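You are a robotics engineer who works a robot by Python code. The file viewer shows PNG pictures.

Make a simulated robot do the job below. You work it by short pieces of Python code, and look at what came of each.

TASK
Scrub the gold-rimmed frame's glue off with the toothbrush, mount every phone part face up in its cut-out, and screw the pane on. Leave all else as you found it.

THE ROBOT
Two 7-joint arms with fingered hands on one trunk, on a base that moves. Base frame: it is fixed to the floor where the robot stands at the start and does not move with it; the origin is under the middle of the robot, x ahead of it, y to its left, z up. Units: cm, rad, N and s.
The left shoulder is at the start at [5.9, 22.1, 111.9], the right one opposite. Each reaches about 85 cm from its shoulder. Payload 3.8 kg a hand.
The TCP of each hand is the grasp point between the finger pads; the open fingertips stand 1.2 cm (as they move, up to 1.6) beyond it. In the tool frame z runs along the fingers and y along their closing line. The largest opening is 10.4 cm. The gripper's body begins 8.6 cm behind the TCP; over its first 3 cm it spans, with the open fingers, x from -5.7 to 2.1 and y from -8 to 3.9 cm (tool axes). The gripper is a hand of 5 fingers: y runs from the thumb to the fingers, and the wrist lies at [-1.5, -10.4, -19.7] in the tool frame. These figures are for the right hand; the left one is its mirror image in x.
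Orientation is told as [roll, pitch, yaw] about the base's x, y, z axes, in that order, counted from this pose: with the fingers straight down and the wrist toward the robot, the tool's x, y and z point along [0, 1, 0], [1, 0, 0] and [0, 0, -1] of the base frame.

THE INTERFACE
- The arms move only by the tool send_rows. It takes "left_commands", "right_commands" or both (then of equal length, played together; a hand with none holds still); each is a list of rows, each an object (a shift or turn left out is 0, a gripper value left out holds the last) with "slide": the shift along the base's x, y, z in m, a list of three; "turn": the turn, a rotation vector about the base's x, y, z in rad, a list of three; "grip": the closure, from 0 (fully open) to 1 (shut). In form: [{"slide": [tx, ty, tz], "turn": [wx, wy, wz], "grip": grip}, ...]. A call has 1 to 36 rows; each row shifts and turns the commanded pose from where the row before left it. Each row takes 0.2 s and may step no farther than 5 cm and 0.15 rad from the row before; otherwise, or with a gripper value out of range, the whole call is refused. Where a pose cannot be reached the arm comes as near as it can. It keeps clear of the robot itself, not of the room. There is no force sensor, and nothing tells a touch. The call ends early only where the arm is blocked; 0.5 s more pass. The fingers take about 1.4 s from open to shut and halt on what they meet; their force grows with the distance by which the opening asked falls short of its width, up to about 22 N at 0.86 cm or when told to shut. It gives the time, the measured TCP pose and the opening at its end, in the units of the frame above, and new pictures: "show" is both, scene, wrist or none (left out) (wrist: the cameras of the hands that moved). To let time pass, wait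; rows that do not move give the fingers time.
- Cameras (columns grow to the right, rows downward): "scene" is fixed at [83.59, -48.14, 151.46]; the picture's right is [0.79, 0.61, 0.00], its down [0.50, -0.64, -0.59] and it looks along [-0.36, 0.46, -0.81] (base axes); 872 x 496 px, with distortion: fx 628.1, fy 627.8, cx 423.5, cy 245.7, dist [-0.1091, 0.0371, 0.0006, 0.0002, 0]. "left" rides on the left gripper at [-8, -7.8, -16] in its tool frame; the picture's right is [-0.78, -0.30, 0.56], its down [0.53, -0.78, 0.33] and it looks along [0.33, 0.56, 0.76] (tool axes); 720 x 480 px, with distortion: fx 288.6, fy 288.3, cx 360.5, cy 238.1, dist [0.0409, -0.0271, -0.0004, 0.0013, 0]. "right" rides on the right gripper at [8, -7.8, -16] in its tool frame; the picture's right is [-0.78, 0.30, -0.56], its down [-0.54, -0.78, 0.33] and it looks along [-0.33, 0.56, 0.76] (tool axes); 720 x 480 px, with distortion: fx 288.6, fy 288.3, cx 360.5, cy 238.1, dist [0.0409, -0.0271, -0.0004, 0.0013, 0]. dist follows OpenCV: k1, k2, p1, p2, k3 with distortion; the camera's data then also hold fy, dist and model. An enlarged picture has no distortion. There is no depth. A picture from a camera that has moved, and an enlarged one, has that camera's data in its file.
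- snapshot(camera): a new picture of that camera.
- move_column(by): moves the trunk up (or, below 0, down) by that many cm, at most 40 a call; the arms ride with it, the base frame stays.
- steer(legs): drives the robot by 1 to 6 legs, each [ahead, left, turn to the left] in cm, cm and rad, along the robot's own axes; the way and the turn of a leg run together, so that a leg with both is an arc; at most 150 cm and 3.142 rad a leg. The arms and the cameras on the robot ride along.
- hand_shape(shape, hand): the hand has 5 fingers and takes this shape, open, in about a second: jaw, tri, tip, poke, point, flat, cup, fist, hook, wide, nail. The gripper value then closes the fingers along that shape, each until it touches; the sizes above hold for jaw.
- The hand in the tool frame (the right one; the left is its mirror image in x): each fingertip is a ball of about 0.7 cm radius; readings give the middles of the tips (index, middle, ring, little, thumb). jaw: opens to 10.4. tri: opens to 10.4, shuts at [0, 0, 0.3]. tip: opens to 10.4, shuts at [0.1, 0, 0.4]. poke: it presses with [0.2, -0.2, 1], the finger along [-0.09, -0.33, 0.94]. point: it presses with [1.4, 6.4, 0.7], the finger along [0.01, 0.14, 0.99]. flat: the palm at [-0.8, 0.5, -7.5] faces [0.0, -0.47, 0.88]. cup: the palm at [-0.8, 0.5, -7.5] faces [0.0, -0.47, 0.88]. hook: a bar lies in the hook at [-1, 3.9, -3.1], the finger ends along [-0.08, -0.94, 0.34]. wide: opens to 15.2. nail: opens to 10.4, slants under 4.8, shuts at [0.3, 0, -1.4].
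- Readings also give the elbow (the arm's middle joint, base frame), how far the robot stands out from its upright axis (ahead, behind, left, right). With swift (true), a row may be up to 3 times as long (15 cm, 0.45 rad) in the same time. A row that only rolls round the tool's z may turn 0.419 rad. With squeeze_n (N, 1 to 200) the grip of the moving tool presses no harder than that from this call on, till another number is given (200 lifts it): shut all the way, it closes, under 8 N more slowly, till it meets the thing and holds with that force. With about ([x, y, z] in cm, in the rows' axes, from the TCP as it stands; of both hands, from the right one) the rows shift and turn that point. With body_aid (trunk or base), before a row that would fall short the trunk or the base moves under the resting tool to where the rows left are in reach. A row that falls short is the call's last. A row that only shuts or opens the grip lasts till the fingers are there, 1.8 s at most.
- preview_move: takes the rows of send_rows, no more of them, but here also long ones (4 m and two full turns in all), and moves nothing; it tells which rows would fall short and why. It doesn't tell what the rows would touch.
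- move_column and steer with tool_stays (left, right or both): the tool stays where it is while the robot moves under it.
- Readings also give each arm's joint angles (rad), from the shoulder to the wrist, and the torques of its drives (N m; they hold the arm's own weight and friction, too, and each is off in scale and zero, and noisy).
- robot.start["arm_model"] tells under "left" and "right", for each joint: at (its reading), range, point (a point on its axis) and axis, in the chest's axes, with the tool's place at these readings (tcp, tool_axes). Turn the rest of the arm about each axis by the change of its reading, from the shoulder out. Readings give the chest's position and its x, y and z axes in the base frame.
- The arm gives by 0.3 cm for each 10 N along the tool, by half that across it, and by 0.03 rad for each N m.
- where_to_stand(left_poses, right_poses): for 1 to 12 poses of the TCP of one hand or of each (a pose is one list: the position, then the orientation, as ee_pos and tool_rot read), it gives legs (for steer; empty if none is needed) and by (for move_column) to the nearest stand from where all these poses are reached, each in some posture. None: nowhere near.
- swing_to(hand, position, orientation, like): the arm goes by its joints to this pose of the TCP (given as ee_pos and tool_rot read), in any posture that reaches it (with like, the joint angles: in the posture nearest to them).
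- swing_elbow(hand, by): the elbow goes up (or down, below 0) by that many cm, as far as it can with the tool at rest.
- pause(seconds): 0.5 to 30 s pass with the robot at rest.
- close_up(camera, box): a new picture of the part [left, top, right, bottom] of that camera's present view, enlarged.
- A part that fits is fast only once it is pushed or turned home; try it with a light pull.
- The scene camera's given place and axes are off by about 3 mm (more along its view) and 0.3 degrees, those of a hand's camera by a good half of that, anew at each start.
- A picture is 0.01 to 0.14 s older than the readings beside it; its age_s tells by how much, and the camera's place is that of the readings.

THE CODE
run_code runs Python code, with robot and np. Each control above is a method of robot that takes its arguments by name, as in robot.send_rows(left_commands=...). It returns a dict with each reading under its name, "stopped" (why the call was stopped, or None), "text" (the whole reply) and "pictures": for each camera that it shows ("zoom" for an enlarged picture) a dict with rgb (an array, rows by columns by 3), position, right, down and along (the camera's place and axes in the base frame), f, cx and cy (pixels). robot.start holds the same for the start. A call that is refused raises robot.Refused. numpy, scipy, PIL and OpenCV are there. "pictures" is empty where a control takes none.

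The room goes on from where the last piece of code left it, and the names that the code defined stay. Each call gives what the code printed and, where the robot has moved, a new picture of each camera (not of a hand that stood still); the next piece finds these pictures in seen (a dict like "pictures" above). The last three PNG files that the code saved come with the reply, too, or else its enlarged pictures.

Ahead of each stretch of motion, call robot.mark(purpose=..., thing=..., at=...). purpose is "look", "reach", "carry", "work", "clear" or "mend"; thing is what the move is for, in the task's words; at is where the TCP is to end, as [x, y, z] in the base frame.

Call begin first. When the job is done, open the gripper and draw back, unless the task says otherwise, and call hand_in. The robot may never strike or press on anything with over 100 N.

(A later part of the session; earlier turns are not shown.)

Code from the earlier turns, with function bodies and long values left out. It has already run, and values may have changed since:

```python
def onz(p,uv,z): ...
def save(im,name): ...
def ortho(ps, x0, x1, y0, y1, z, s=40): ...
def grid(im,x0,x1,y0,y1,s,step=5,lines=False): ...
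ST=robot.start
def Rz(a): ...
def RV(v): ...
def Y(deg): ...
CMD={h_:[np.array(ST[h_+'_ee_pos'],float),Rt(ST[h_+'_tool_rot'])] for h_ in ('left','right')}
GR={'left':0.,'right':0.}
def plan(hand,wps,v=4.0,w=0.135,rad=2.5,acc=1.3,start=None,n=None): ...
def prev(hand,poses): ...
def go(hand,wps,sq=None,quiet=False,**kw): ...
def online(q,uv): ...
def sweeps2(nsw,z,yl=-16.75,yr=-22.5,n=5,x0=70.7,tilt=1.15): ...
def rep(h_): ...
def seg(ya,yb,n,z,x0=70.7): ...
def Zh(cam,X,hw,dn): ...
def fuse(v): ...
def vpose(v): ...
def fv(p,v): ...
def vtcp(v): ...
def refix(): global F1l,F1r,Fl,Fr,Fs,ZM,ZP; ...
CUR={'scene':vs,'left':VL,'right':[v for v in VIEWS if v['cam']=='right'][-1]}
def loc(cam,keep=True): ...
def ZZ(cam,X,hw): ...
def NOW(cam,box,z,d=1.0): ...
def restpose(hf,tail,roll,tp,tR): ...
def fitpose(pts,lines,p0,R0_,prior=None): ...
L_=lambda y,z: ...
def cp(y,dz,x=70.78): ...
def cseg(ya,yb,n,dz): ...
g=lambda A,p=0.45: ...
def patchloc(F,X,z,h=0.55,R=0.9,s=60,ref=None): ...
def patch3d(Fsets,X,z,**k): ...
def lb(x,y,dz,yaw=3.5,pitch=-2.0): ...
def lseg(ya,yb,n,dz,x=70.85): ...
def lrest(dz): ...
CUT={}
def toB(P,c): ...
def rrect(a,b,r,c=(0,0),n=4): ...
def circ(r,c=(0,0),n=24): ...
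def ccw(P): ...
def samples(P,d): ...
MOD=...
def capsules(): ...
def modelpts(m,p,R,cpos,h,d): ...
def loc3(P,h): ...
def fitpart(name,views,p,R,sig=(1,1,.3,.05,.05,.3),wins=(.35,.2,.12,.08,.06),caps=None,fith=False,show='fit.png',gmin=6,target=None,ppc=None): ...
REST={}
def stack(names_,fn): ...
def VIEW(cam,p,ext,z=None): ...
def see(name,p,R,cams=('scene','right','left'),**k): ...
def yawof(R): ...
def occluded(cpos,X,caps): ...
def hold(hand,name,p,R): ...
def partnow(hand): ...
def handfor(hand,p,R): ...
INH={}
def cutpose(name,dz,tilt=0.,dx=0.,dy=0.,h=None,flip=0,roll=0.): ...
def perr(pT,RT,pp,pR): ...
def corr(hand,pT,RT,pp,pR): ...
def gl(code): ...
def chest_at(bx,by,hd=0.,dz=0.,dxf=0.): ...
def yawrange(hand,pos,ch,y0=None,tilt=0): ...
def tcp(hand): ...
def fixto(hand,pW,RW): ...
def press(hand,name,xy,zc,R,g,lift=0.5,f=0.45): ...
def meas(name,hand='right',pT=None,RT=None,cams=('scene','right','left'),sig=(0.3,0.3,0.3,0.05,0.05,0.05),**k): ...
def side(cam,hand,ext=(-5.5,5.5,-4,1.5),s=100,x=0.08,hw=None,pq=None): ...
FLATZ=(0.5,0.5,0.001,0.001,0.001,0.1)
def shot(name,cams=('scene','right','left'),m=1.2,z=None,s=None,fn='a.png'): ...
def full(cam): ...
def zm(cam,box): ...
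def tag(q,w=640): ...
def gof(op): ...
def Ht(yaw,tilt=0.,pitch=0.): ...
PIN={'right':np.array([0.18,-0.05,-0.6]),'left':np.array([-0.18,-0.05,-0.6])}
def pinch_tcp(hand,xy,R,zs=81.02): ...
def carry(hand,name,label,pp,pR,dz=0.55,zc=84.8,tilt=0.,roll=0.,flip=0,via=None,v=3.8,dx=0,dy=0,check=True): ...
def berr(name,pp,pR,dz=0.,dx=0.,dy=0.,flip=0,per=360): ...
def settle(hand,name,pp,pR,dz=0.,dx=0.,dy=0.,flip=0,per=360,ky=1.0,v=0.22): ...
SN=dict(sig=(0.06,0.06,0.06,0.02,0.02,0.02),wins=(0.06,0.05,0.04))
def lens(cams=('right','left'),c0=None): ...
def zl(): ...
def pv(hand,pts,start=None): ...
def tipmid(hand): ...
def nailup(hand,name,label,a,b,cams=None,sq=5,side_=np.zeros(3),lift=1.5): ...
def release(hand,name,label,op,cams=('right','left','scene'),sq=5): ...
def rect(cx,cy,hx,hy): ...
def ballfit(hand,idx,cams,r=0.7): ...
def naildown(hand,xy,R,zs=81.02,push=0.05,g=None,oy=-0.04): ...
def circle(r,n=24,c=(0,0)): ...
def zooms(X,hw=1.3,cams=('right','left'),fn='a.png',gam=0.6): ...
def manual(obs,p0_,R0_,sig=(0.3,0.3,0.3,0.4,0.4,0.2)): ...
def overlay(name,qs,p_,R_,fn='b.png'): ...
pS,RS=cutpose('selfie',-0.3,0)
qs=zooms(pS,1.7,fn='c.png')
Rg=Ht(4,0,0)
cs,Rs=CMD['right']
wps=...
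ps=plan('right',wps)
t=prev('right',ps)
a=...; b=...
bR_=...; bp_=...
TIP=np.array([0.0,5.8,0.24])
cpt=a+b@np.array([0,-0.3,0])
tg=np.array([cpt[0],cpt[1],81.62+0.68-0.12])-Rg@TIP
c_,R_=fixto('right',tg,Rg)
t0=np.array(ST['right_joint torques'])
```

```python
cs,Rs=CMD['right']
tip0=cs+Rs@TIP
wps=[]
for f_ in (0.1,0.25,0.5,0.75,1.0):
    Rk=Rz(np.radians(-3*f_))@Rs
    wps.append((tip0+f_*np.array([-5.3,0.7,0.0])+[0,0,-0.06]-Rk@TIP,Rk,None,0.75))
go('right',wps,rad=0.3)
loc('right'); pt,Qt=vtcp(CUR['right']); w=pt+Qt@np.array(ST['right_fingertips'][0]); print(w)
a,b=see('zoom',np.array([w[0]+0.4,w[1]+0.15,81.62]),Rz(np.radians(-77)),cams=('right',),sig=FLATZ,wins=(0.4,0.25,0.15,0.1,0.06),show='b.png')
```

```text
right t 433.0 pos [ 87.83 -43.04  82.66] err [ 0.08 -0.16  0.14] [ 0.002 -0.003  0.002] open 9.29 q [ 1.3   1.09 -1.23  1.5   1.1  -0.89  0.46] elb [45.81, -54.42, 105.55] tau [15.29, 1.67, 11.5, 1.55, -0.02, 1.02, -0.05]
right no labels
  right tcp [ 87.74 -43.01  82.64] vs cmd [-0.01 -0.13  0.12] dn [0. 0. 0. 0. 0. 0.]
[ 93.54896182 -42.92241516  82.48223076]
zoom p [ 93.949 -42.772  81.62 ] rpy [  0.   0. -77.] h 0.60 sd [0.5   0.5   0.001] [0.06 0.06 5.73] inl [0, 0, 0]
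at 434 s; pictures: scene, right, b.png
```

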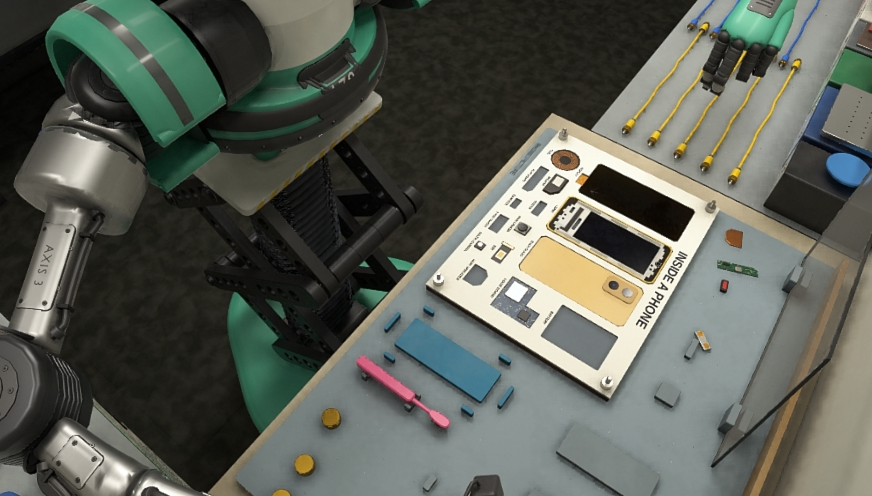

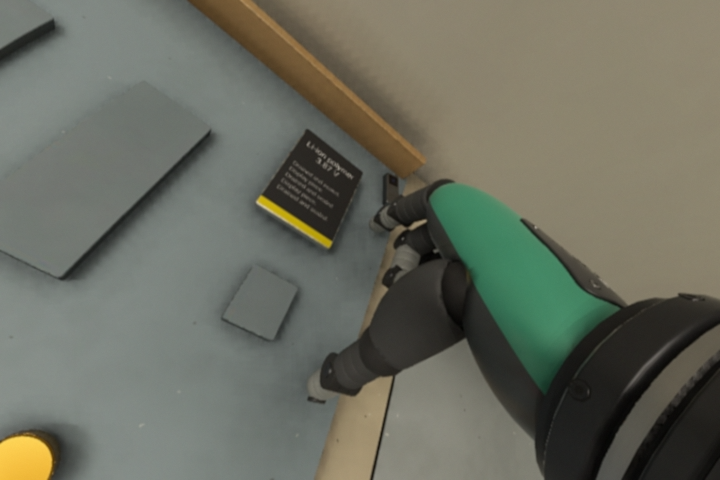

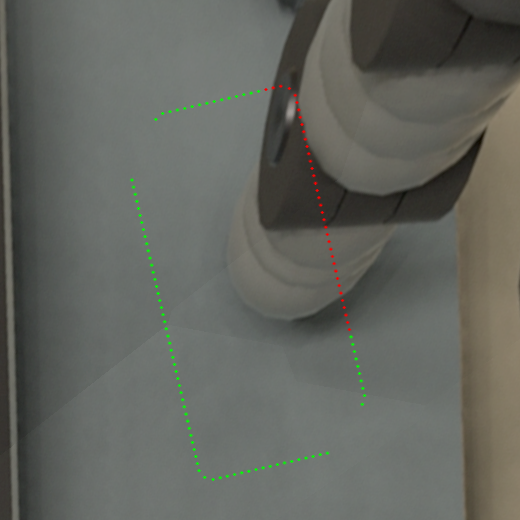

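```python
bx=(92,103,-47,-39)
out=[grid(ortho(NOW(c_,bx,81.62),*bx,81.62,s=70),*bx,70,step=1) for c_ in ('right','left')]
save(np.hstack(out),'a.png')
```

```text
at 440 s; pictures: a.png
```

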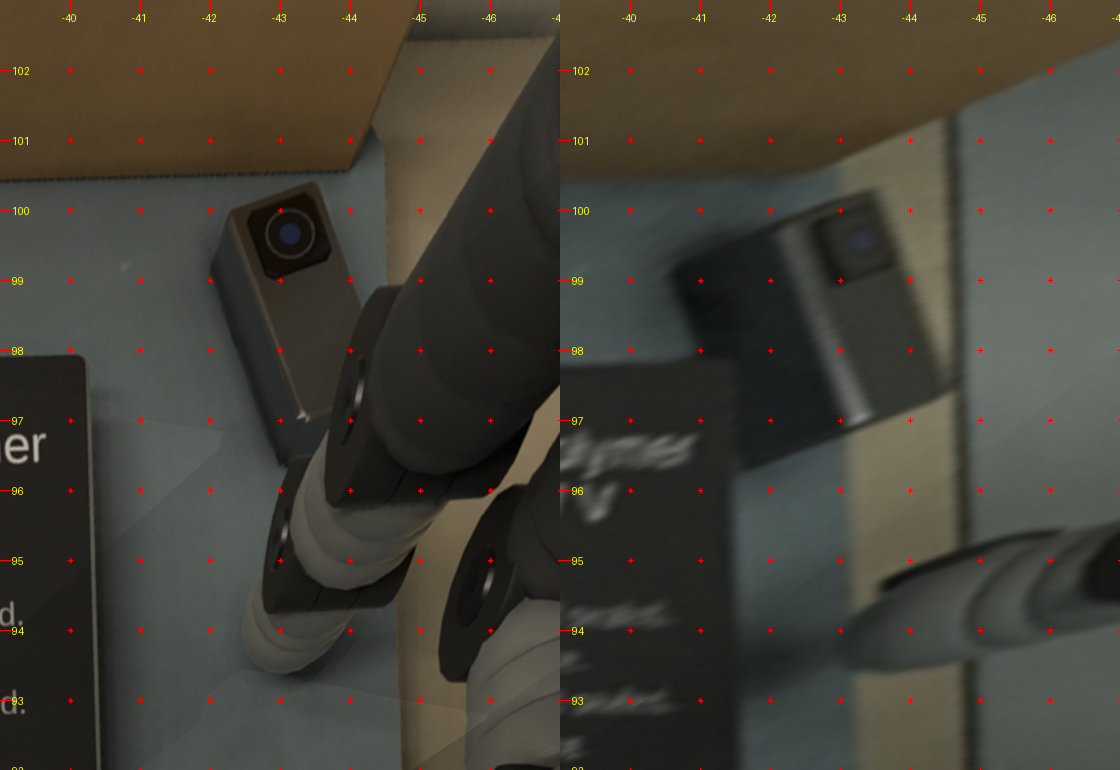

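```python
a,b=see('zoom',np.array([98.7,-43.4,81.62]),Rz(np.radians(-70)),cams=('right',),sig=FLATZ,wins=(0.25,0.15,0.1,0.06),show=None)
Rg=Ht(5,0,0)
cpt=a+b@np.array([0,-0.15,0])
tg=np.array([cpt[0],cpt[1],0])-Rg@TIP
c_,R_=fixto('right',tg,Rg); c_[2]=82.5; c_[1]+=0.05
robot.mark(purpose='mend',thing='zoom camera',at=[float(tg[0]-4.8),float(tg[1]+0.9),82.45])
cs,Rs=CMD['right']
tip0=c_+R_@TIP
wps=[(cs+[0.8,0,0.7],Rs,None,1.2),(c_+[0,0,0.7],R_,None,1.5),(c_,R_,None,0.3)]
for f_,dz_ in ((0.08,-0.12),(0.2,-0.25),(0.5,-0.3),(0.75,-0.3),(1.0,-0.3)):
    Rk=Rz(np.radians(-6*f_))@R_
    wps.append((tip0+f_*np.array([-4.8,0.55,0.0])+[0,0,dz_]-Rk@TIP,Rk,None,0.7))
go('right',wps,rad=0.2)
loc('right'); pt,Qt=vtcp(CUR['right']); w=pt+Qt@np.array(ST['right_fingertips'][0]); print(w)
a,b=see('zoom',np.array([w[0]+0.2,w[1]+0.1,81.62]),Rz(np.radians(-75)),cams=('right',),sig=FLATZ,wins=(0.4,0.25,0.15,0.1,0.06),show='b.png')
```

```text
zoom p [ 98.701 -43.36   81.62 ] rpy [ 0.000e+00 -1.000e-02 -7.141e+01] h 0.60 sd [0.009 0.007 0.001] [0.06 0.06 0.34] inl [24, 21, 24]
right t 446.3 pos [ 88.07 -42.78  82.44] err [ 0.1  -0.2   0.24] [-0.003 -0.013 -0.002] open 9.29 q [ 1.3   1.08 -1.25  1.51  1.04 -0.89  0.56] elb [46.2, -54.34, 105.54] tau [12.35, 2.35, 8.94, 1.73, 0.28, -0.28, -0.12]
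right no labels
  right tcp [ 88.06 -42.71  82.43] vs cmd [ 0.09 -0.13  0.23] dn [0. 0. 0. 0. 0. 0.]
[ 93.86921717 -42.90077379  82.33136852]
zoom p [ 93.857 -42.806  81.62 ] rpy [ -0.     0.   -72.67] h 0.60 sd [0.007 0.007 0.001] [0.06 0.06 0.39] inl [24, 26, 25]
at 448 s; pictures: scene, right, b.png
```

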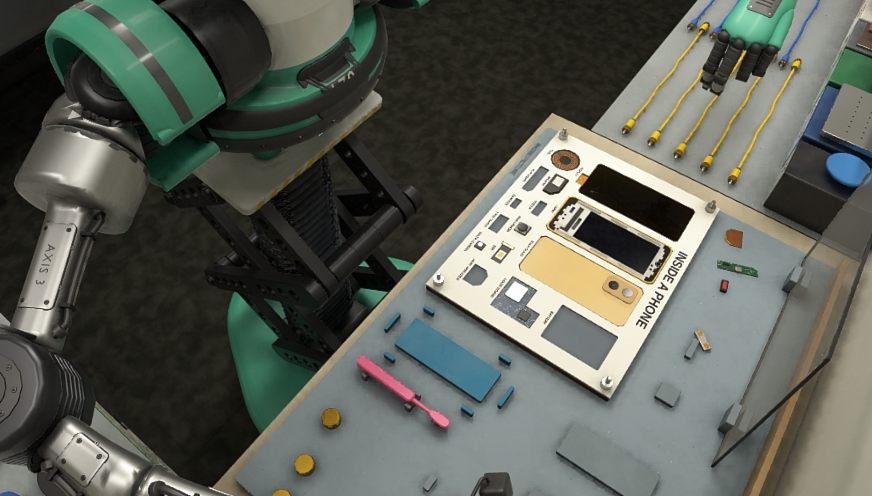

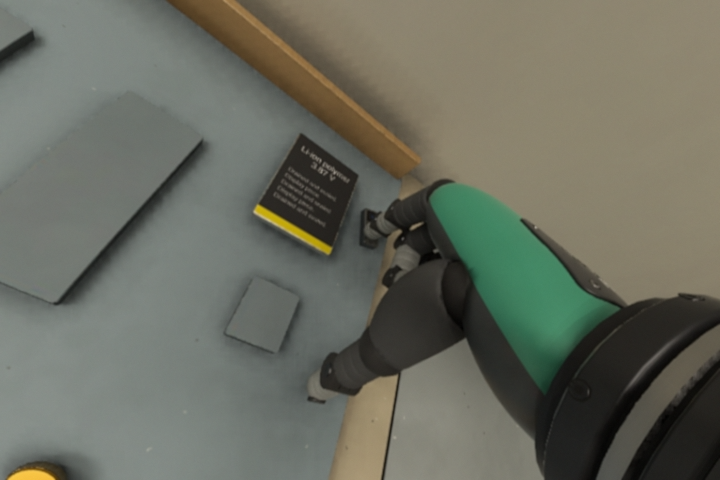

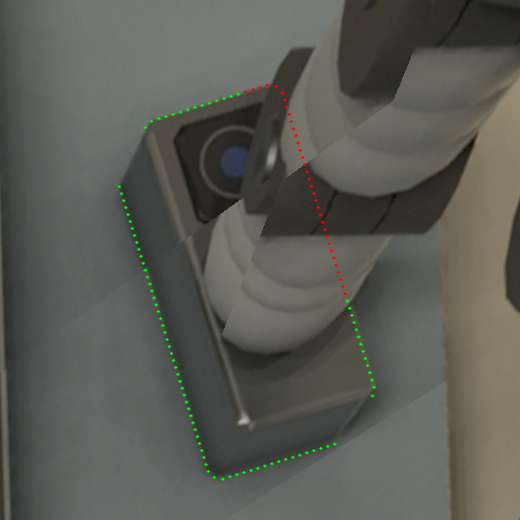

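```python
yz=np.degrees(yawof(b))+90
Rg=Y(yz); PIN['right']=np.array([0.2,-0.05,-0.68])
tg=pinch_tcp('right',a,Rg)
cs,Rs=CMD['right']
wps=[(cs+[0,0,1.7],Rs,0.05,0.9),(tg+[-2,-0.3,3.4],Rg,0.55,1.3),(tg+[0,0,1.5],Rg,gof(3.65),0.9)]
ps=plan('right',wps,rad=0.8); t=prev('right',ps); print(len(ps),t,tg)
if 'every' in t:
    robot.mark(purpose='reach',thing='zoom camera',at=[float(x) for x in tg])
    go('right',wps,rad=0.8)
    print(ST['right_fingertips'])
    pt,Qt=loc('right'); print(pt-tg)
    a,b=see('zoom',a,b,cams=('right',),sig=FLATZ,wins=(0.25,0.15,0.1,0.06))
```

```text
10 every row is in reach [ 93.96476309 -42.98185435  80.34      ]
right t 452.2 pos [ 94.09 -43.04  82.  ] err [ 0.13 -0.06  0.16] [0.002 0.002 0.002] open 3.55 q [ 1.35  0.83 -1.17  1.01  1.43 -0.88 -0.22] elb [51.66, -49.43, 104.35] tau [18.49, 1.97, 9.13, 2.37, 0.21, 1.2, 0.08]
[[0.15, 2.35, -1.55], [-0.91, -0.39, -4.74], [-2.47, -0.68, -5.66], [-3.7, -0.79, -6.32], [0.19, -2.5, -1.63]]
right no labels
  right tcp [ 94.05 -43.02  82.  ] vs cmd [ 0.09 -0.04  0.16] dn [0. 0. 0. 0. 0. 0.]
[ 0.08983085 -0.03616889  1.66430957]
zoom p [ 93.891 -42.926  81.62 ] rpy [ -0.    -0.   -73.89] h 0.60 sd [0.008 0.005 0.001] [0.06 0.06 0.31] inl [13, 21, 9, 36]
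at 452 s; pictures: scene, right, fit.png
```

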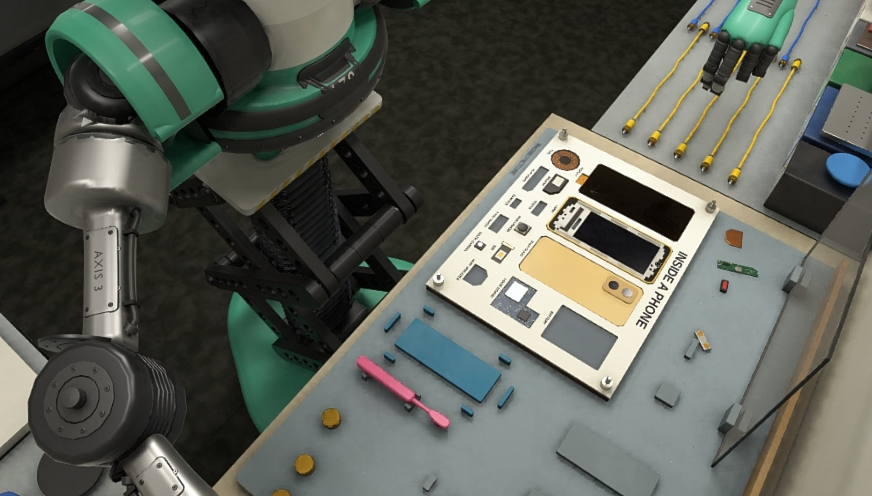

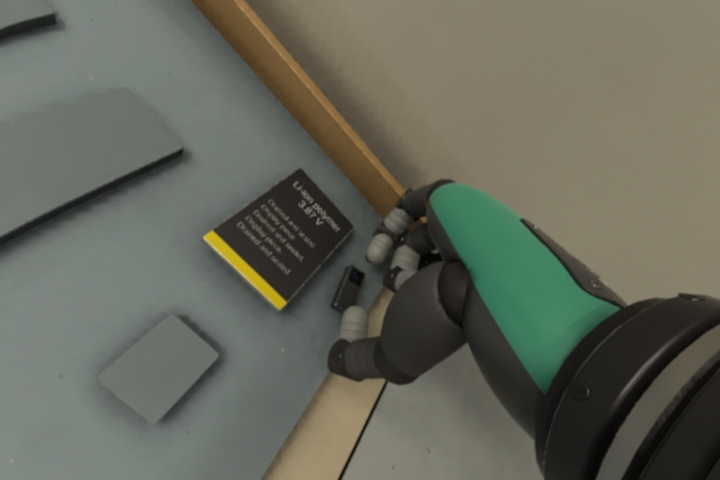

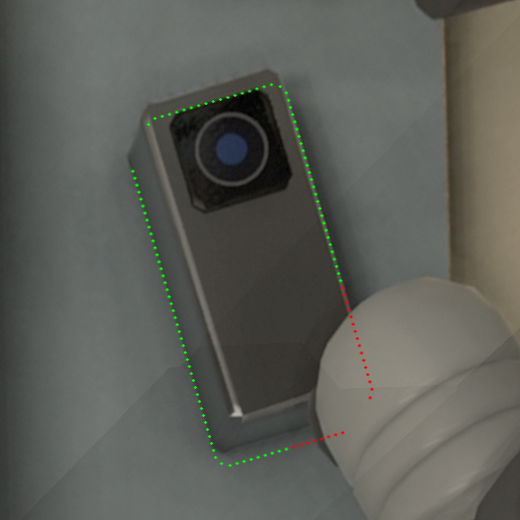

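```python
a,b=see('zoom',a+b@np.array([0,0.13,0]),b,cams=('right',),sig=FLATZ,wins=(0.06,0.05,0.04),show=None)
q=zooms(a+b@np.array([0,1.0,0]),1.2,cams=('right',))[0]
a_=q['rgb'].astype(float); m_=(a_[...,2]-a_[...,0]>15); yy,xx=np.nonzero(m_)
lc=b.T@(onz(q,(xx.mean(),yy.mean()),81.65)[0]-a); print(lc,np.sqrt(len(xx)/np.pi))
MOD['zoom']['inner']=[(rect(0,lc[1],0.48,0.48),0.03),(circle(0.135,12,(0,lc[1])),0.03)]
naildown('right',a,Y(np.degrees(yawof(b))+90),push=0.05,oy=-0.04)
pp,pR=nailup('right','zoom','zoom camera',a,b,cams=('right','left'),side_=np.array([-0.3,0,0]))
```

```text
zoom p [ 94.029 -42.884  81.62 ] rpy [ -0.    -0.   -73.66] h 0.60 sd [0.007 0.005 0.001] [0.06 0.06 0.3 ] inl [23, 30, 10, 36]
[0.03049491 0.93892529 0.02998977] 22.959119571977435
right t 453.3 pos [ 94.16 -43.22  80.15] err [ 0.13 -0.22  0.04] [-0.004 -0.007  0.002] open 3.64 q [ 1.34  0.82 -1.22  0.98  1.43 -0.82 -0.2 ] elb [51.83, -48.99, 104.31] tau [15.34, 1.51, 7.29, 1.93, 0.17, 0.6, 0.01]
  dtau [-3.1 -0.5 -1.8 -0.4 -0.  -0.6 -0.1] [0.17, 2.4, -1.36] [0.3, -2.61, -1.5]
right t 454.0 pos [ 94.35 -43.12  80.3 ] err [ 0.32 -0.12  0.19] [ 0.001 -0.009  0.001] open 3.11 q [ 1.34  0.81 -1.22  0.98  1.43 -0.82 -0.2 ] elb [51.94, -49.11, 104.07] tau [14.01, 1.68, 6.37, 1.45, 0.08, -0.52, -0.16]
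tips [[0.25, 2.12, -1.37], [-0.91, -0.38, -4.67], [-2.47, -0.68, -5.66], [-3.62, -0.8, -6.22], [0.16, -2.19, -1.51]]
right no labels
  right tcp [ 94.3  -43.15  80.39] vs cmd [ 0.28 -0.16  0.29] dn [0. 0. 0. 0. 0. 0.]
zoom p [ 94.312 -42.897  81.62 ] rpy [ 0.000e+00 -1.000e-02 -7.472e+01] h 0.60 sd [0.008 0.005 0.001] [0.06 0.06 0.31] inl [13, 20, 20, 52]
right t 455.1 pos [ 93.92 -43.13  81.43] err [ 0.19 -0.13 -0.18] [-0.004 -0.001  0.002] open 2.74 q [ 1.35  0.84 -1.21  1.02  1.42 -0.85 -0.18] elb [50.97, -49.43, 104.71] tau [19.09, 1.31, 10.23, 1.74, 0.35, 1.0, -0.08]
[[0.34, 2.11, -1.39], [-0.95, -0.28, -5.62], [-2.45, -0.65, -6.3], [-3.61, -0.69, -6.85], [0.16, -2.19, -1.51]]
right no labels
  right tcp [ 93.9  -43.1   81.48] vs cmd [ 0.17 -0.1  -0.12] dn [0. 0. 0. 0. 0. 0.]
zoom p [ 93.87  -42.839  82.646] rpy [ -0.64  -3.82 -73.09] h 0.60 sd [0.008 0.005 0.004] [0.28 0.29 0.36] inl [16, 23, 16, 47, 93]
 in hand:  to go [ 0.045 -0.001  0.064] [ 3.6   0.87 -1.56]
at 455 s; pictures: scene, right, a.png, fit.png
```

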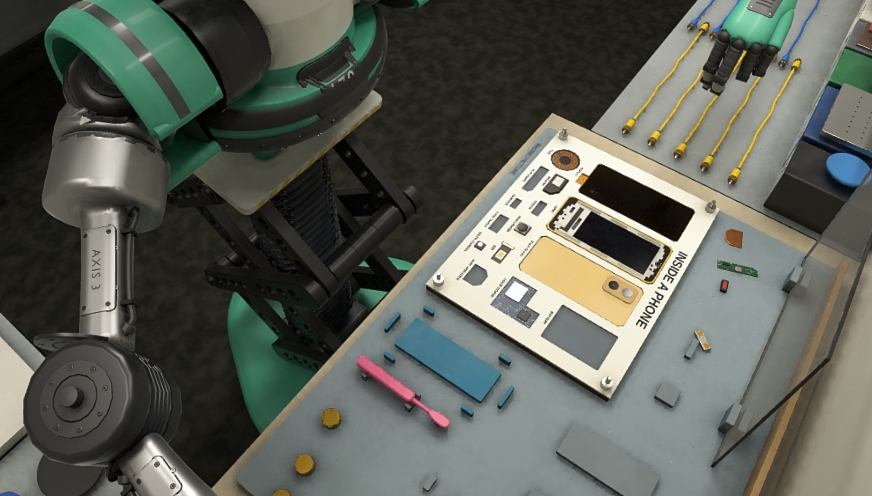

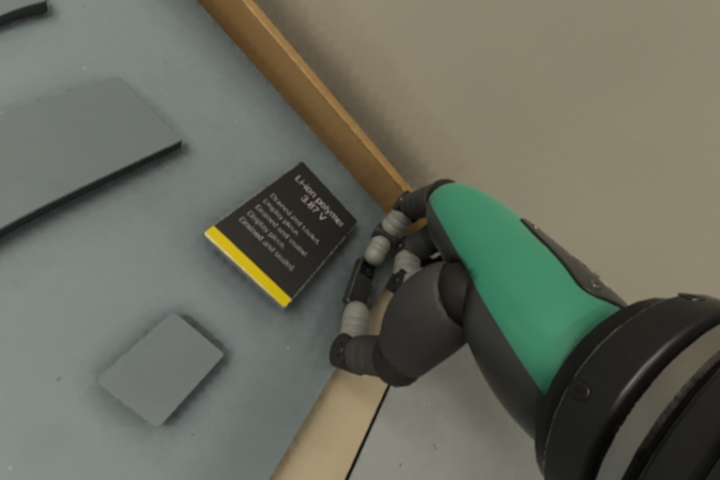

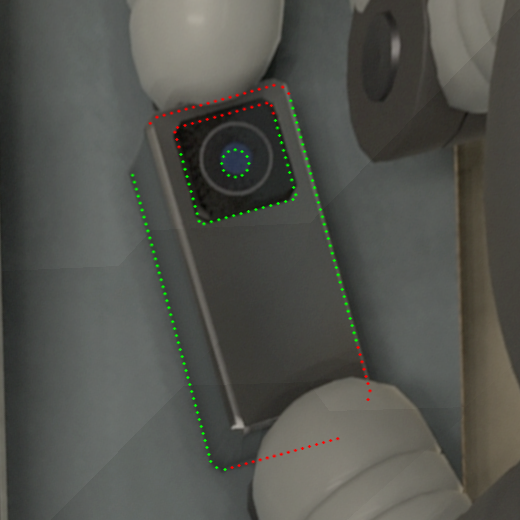

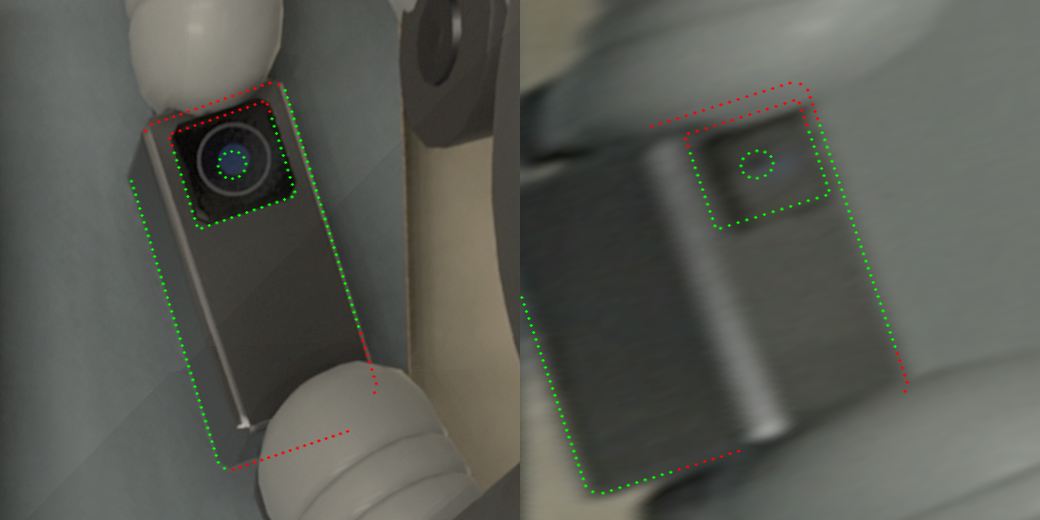

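```python
MOD['zoom']['inner']=[(rect(0,0.95,0.48,0.48),0.06),(circle(0.135,12,(0,0.95)),0.07)]
pR=Rz(yawof(pR))
res=carry('right','zoom','zoom camera',pp,pR,dz=0.6,v=4.0,zc=85.0,roll=-2.5)
if res:
    pT,RT=res
    pp,pR=meas('zoom','right',pT,RT,sig=(0.15,0.15,0.15,0.05,0.08,0.05),wins=(0.12,0.08,0.06,0.04)); berr('zoom',pp,pR)
```

```text
every row is in reach
right t 459.5 pos [57.66  1.09 82.25] err [-0.05 -0.14 -0.21] [ 0.001  0.001 -0.   ] open 2.72 q [ 1.3   0.5  -1.47  2.09  1.2  -1.05 -0.04] elb [55.88, -41.32, 100.71] tau [13.3, -0.83, 10.49, 3.01, 0.15, 1.13, 0.0]
right 6 labels, mean off [-0.083  0.004  0.   ] sd [0.009 0.011 0.   ]
  right tcp [57.59  1.14 82.23] vs cmd [-0.11 -0.09 -0.23] dn [ 0.003 -0.012  0.012 -0.     0.     0.   ]
zoom p [57.289  1.179 83.481] rpy [-2.13 -1.24  1.68] h 0.60 sd [0.005 0.009 0.008] [0.55 0.93 0.25] inl [40, 15, 42, 15, 38]
 in hand:  to go [ 0.05   0.055 -0.086] [-0.46  1.54 -0.21]
 target:  to go [0.331 0.032 0.019] [-0.41  1.23 -0.07]
  bottom to go [ 0.317  0.037 -0.581] yaw -0.06
at 460 s; pictures: scene, right, fit.png
```

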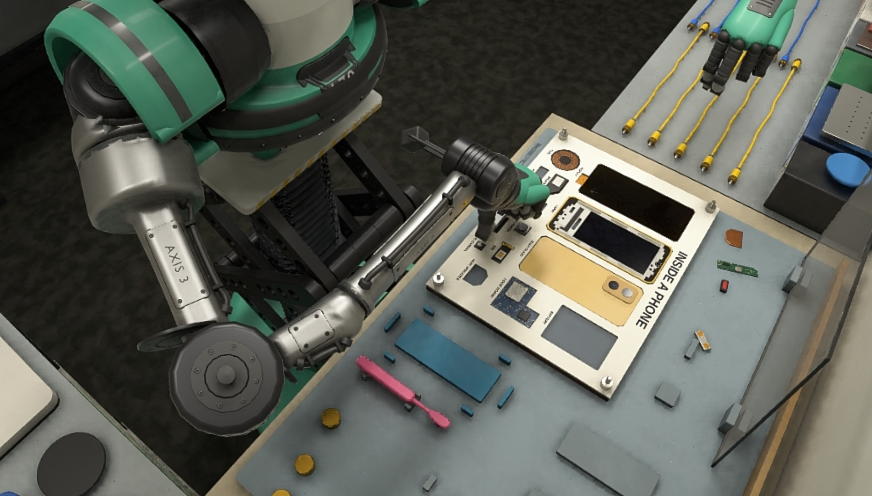

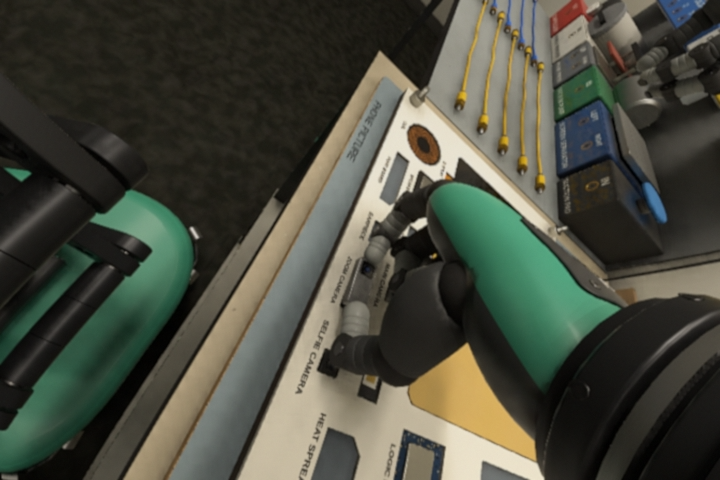

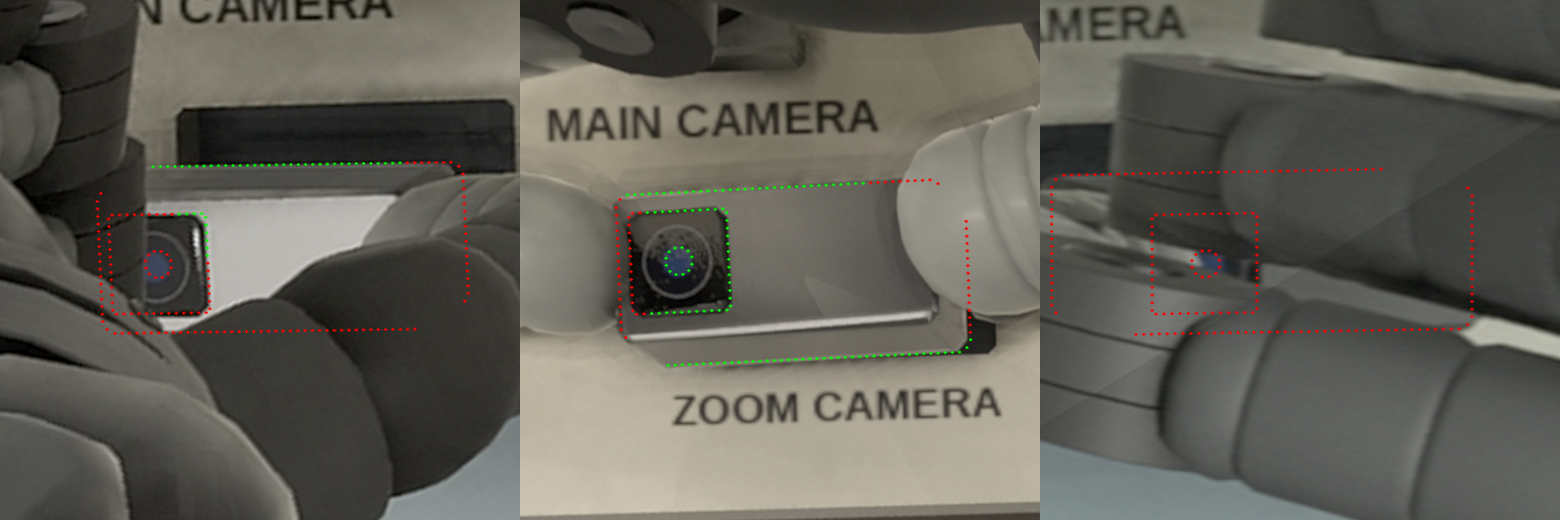

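```python
import inspect
for n in ['zoom','battery','buzzer','earpiece','port','heat']:
    print(n,'CUT',{k:(np.round(v,2).tolist() if not isinstance(v,str) else v) for k,v in CUT[n].items() if k not in('poly',)})
    print('   MOD',{k:(np.round(np.array(v),2).tolist() if k!='inner' else len(v)) for k,v in MOD[n].items()})
    if n in REST: print('   REST',np.round(REST[n][0],2),np.degrees(yawof(REST[n][1])))
print(CMD,GR)
print(pp,pR)
```

```text
zoom CUT {'c': [57.62, 1.19, 82.3], 'size': [1.53, 3.33]}
   MOD {'poly': [[0.7, 1.52], [0.62, 1.6], [-0.62, 1.6], [-0.7, 1.52], [-0.7, -1.52], [-0.62, -1.6], [0.62, -1.6], [0.7, -1.52]], 'h': 0.6, 'inner': 2, 'H': 0.6}
battery CUT {'c': [75.68, -7.41, 82.3], 'size': [8.14, 5.74]}
   MOD {'poly': [[4.0, 2.65], [3.98, 2.72], [3.92, 2.78], [3.85, 2.8], [-3.85, 2.8], [-3.92, 2.78], [-3.98, 2.72], [-4.0, 2.65], [-4.0, -2.65], [-3.98, -2.72], [-3.92, -2.78], [-3.85, -2.8], [3.85, -2.8], [3.92, -2.78], [3.98, -2.72], [4.0, -2.65]], 'h': 0.45, 'inner': 0}
   REST [ 93.62 -37.38  82.14] 1.1210496372281393
buzzer CUT {'c': [60.66, 7.09, 82.3], 'size': [1.23, 2.93]}
   MOD {'poly': [[0.55, 1.32], [0.47, 1.4], [-0.47, 1.4], [-0.55, 1.32], [-0.55, -1.32], [-0.47, -1.4], [0.47, -1.4], [0.55, -1.32]], 'h': 0.4, 'inner': 0, 'hfit': -0.08}
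   REST [88.55  2.41 81.4 ] 50.92503795035508
earpiece CUT {'c': [57.49, 5.79, 82.3], 'size': [1.03, 2.03]}
   MOD {'poly': [[0.45, 0.87], [0.37, 0.95], [-0.37, 0.95], [-0.45, 0.87], [-0.45, -0.87], [-0.37, -0.95], [0.37, -0.95], [0.45, -0.87]], 'h': 0.4, 'inner': 0, 'hfit': 0.43}
   REST [87.54 12.02 81.46] 14.421758053832438
port CUT {'c': [57.23, 11.58, 82.3], 'size': [1.53, 5.71]}
   MOD {'poly': [[0.26, -2.8], [0.7, -2.18], [0.7, 2.8], [-0.7, 2.8], [-0.7, -2.8]], 'h': 0.1, 'inner': 0, 'hfit': 0.15}
   REST [87.97 16.16 81.14] 111.95745003811876
heat CUT {'c': [60.28, -7.95, 82.3], 'size': [2.53, 3.14]}
   MOD {'poly': [[0.5, -1.5], [1.2, -0.8], [1.2, 0.8], [0.5, 1.5], [-1.2, 1.5], [-1.2, -1.5]], 'h': 0.12, 'inner': 0, 'hfit': 0.04}
   REST [85.47 20.95 81.23] -161.4665835214938
{'left': [array([72.76, 32.21, 96.3 ]), array([[ 9.99983201e-01,  5.79629144e-03, -5.79629337e-06],
       [ 5.79629434e-03, -9.99982701e-01,  9.99983035e-04],
       [ 1.08420217e-19, -9.99999833e-04, -9.99999500e-01]])], 'right': [array([57.70716119,  1.22989229, 82.46202117]), array([[-0.99985674, -0.01643396,  0.00405216],
       [-0.01659496,  0.99891326, -0.04355359],
       [-0.003332  , -0.04361459, -0.99904287]])]} {'left': 0.75, 'right': 1.0}
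[57.28945262  1.17925726 83.48054806] [[ 0.99933558 -0.02846142 -0.02276731]
 [ 0.02928095  0.99890419  0.03651103]
 [ 0.0217032  -0.03715342  0.99907387]]
at 460 s; pictures: none, as the robot has not moved
```

```python
hold('right','zoom',pp,pR)
robot.mark(purpose='carry',thing='zoom camera',at=[57.9,1.2,81.7])
settle('right','zoom',pp,pR,dz=0.06)
loc('right')
pn,Rn=partnow('right'); print('predicted',pn.round(3)); berr('zoom',pn,Rn,0.0)
pp,pR=see('zoom',pn,Rn,cams=('scene','right','left'),show='b.png',**SN)
berr('zoom',pp,pR,0.0)
shot('zoom',m=0.8,z=82.3)
```

```text
bottom to go [ 0.317  0.037 -0.521] yaw -0.06
right t 460.7 pos [57.94  1.08 81.79] err [-0.08 -0.19 -0.15] [0.001 0.001 0.003] open 2.71 q [ 1.3   0.5  -1.47  2.07  1.2  -1.05 -0.06] elb [55.62, -41.31, 100.49] tau [14.01, -1.2, 10.85, 2.72, 0.28, 0.98, -0.05]
right 7 labels, mean off [0.037 0.173 0.   ] sd [0.017 0.064 0.   ]
  right tcp [57.95  1.11 81.79] vs cmd [-0.08 -0.16 -0.15] dn [-0.023  0.022  0.036 -0.001  0.     0.   ]
predicted [57.642  1.144 83.036]
  bottom to go [-0.036  0.072 -0.137] yaw -0.09
zoom p [57.62   1.12  83.028] rpy [-1.14 -1.25 -0.15] h 0.60 sd [0.005 0.008 0.008] [0.49 0.75 0.23] inl [41, 14, 42, 15, 39]
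  bottom to go [-0.013  0.086 -0.128] yaw 1.77
at 461 s; pictures: scene, right, b.png, a.png
```

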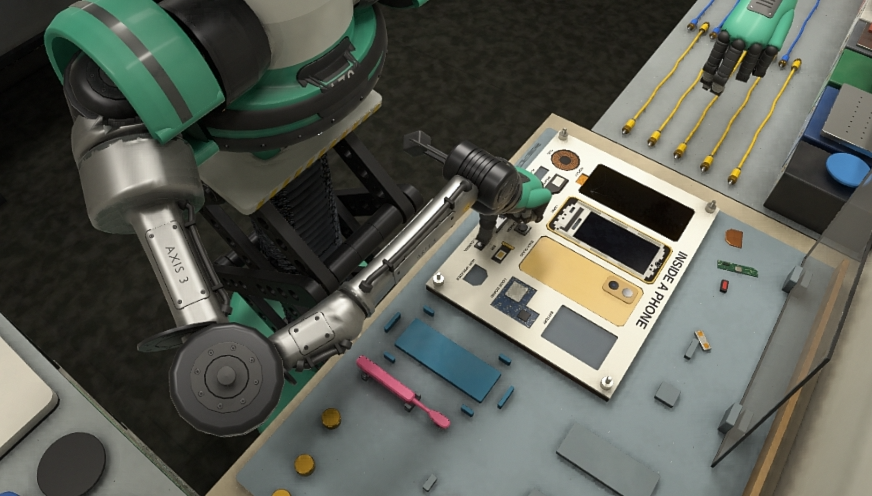

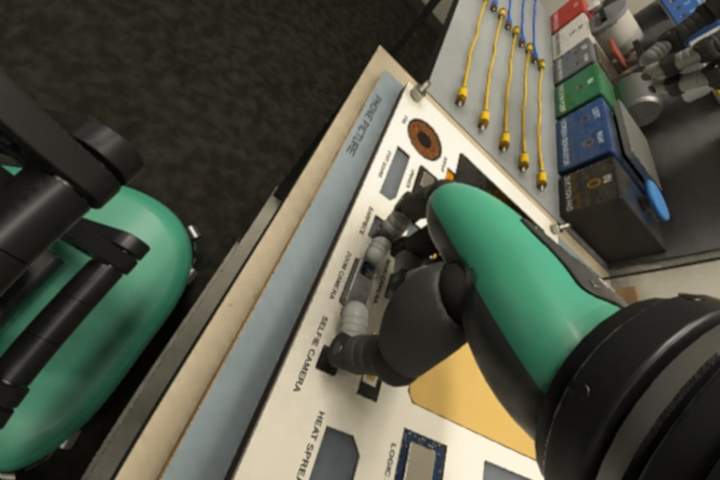

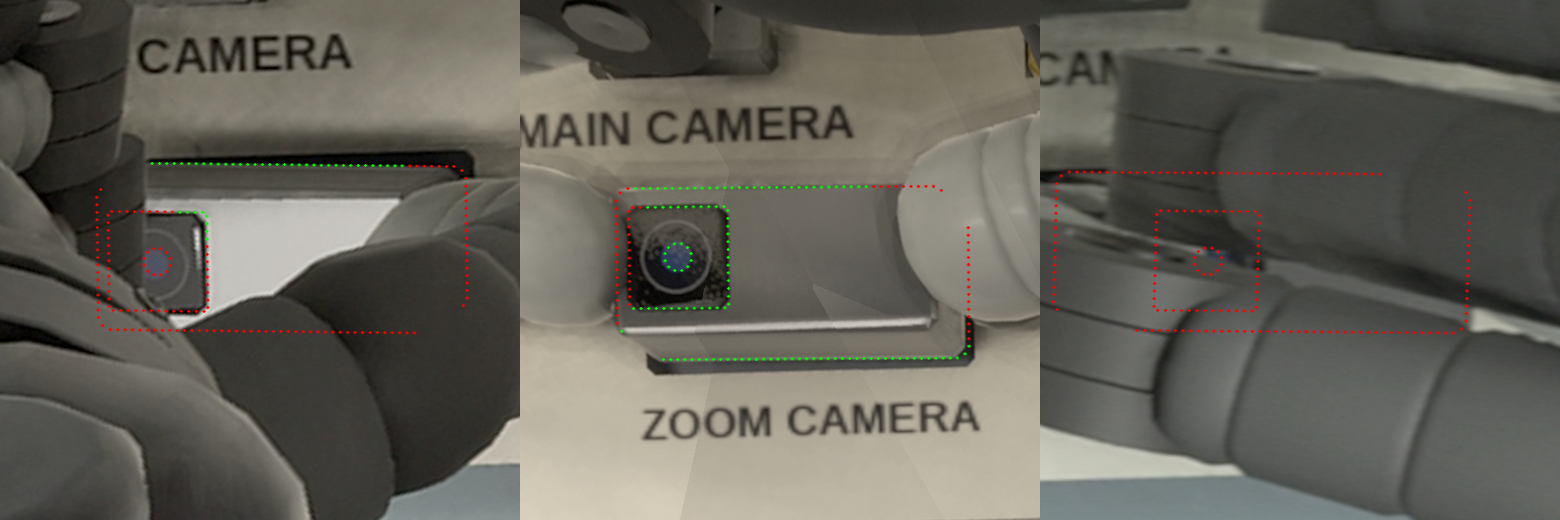

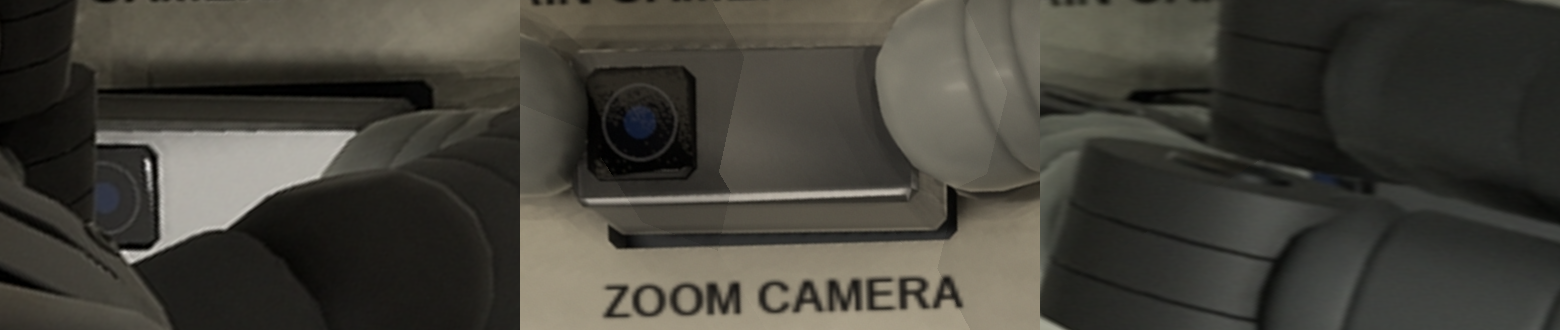

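```python
pR2=Rz(np.radians(1.0))@pR
hold('right','zoom',pp,pR2)
settle('right','zoom',pp,pR2,dz=0.03,dy=0.02)
loc('right')
pn,Rn=partnow('right'); print('predicted',pn.round(3)); berr('zoom',pn,Rn,0.0)
pp,pR=see('zoom',pn,Rn,cams=('scene','right'),show='b.png',**SN)
berr('zoom',pp,pR,0.0)
shot('zoom',cams=('scene','right'),m=0.8,z=82.3,s=140)
```

```text
bottom to go [-0.014  0.106 -0.098] yaw 0.77
right t 461.2 pos [57.93  1.2  81.8 ] err [-0.08 -0.18 -0.04] [ 0.004  0.    -0.004] open 2.71 q [ 1.3   0.5  -1.47  2.06  1.21 -1.05 -0.07] elb [55.54, -41.02, 100.54] tau [14.47, -1.53, 10.45, 2.94, 0.26, 0.93, -0.08]
right 7 labels, mean off [0.015 0.079 0.   ] sd [0.003 0.014 0.   ]
  right tcp [57.99  1.27 81.77] vs cmd [-0.02 -0.1  -0.07] dn [ 0.012  0.007  0.032 -0.    -0.    -0.   ]
predicted [57.661  1.281 83.01 ]
  bottom to go [-0.055 -0.076 -0.11 ] yaw 0.23
zoom p [57.65   1.269 83.028] rpy [-0.83 -1.09  0.31] h 0.60 sd [0.005 0.009 0.008] [0.52 0.78 0.25] inl [38, 15, 38, 15, 40]
  bottom to go [-0.042 -0.066 -0.128] yaw 1.31
at 461 s; pictures: scene, b.png, a.png
```

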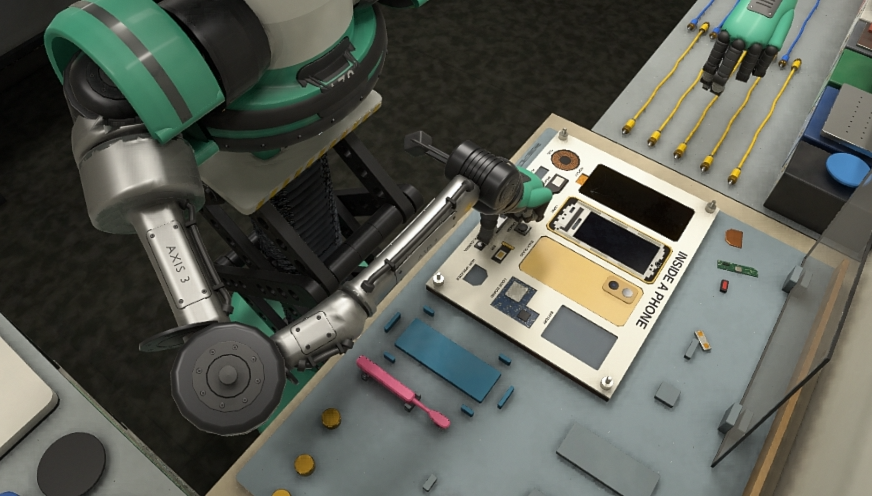

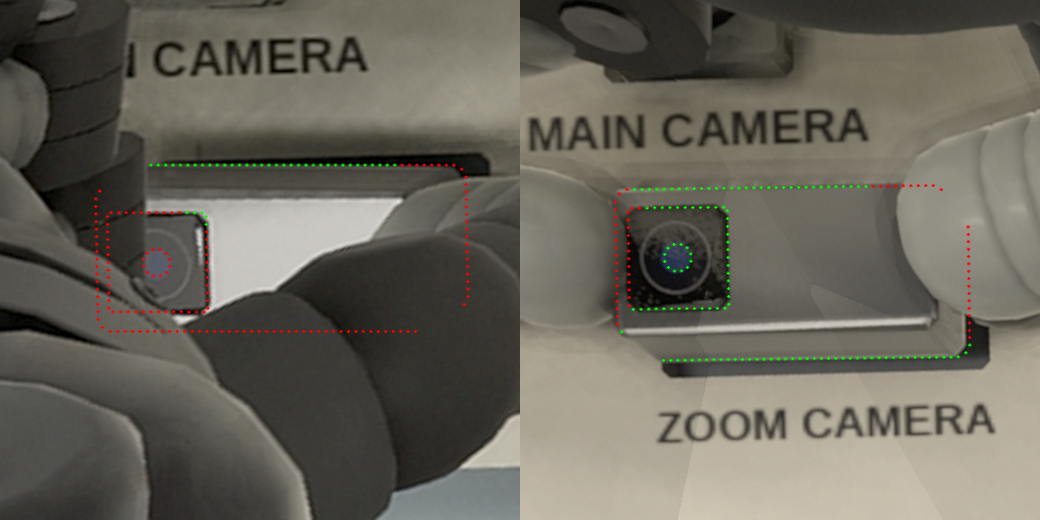

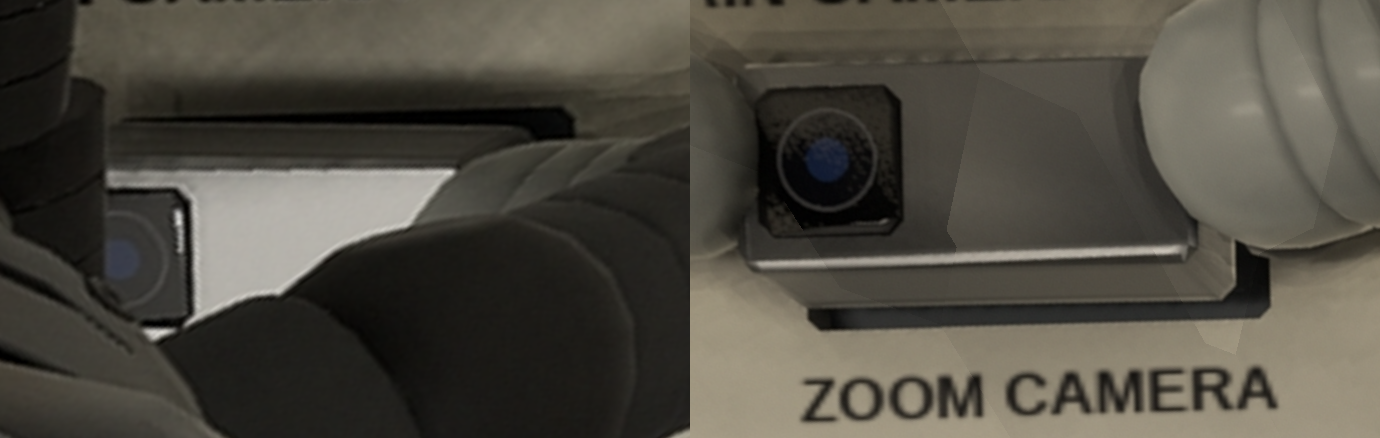

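```python
cs,Rs=CMD['right']
go('right',[(cs+np.array([-0.03,-0.055,-0.13]),Rz(np.radians(0.5))@Rs,None,0.15)])
loc('right')
hold_=INH['right']
pn,Rn=partnow('right'); print('predicted',pn.round(3)); berr('zoom',pn,Rn,0.0)
pp,pR=see('zoom',pn,Rn,cams=('scene','right'),show='b.png',**SN)
berr('zoom',pp,pR,0.0)
shot('zoom',cams=('scene','right'),m=0.8,z=82.3,s=140)
```

```text
right t 461.8 pos [58.12  1.23 81.7 ] err [ 0.14 -0.09 -0.01] [-0.001 -0.001 -0.003] open 2.71 q [ 1.3   0.5  -1.47  2.06  1.22 -1.04 -0.09] elb [55.54, -41.02, 100.54] tau [13.54, -1.5, 10.34, 2.67, 0.21, 0.94, 0.07]
right 8 labels, mean off [ 0.007 -0.166  0.   ] sd [0.009 0.042 0.   ]
  right tcp [58.    1.19 81.75] vs cmd [ 0.02 -0.13  0.04] dn [-0.018 -0.071 -0.06   0.001  0.     0.   ]
predicted [57.676  1.202 82.991]
  bottom to go [-0.07   0.005 -0.091] yaw -0.25
zoom p [57.671  1.199 82.988] rpy [-0.85 -0.96  0.84] h 0.60 sd [0.005 0.009 0.008] [0.61 0.81 0.3 ] inl [31, 18, 46, 15, 22]
  bottom to go [-0.062  0.004 -0.088] yaw 0.78
at 462 s; pictures: scene, b.png, a.png
```

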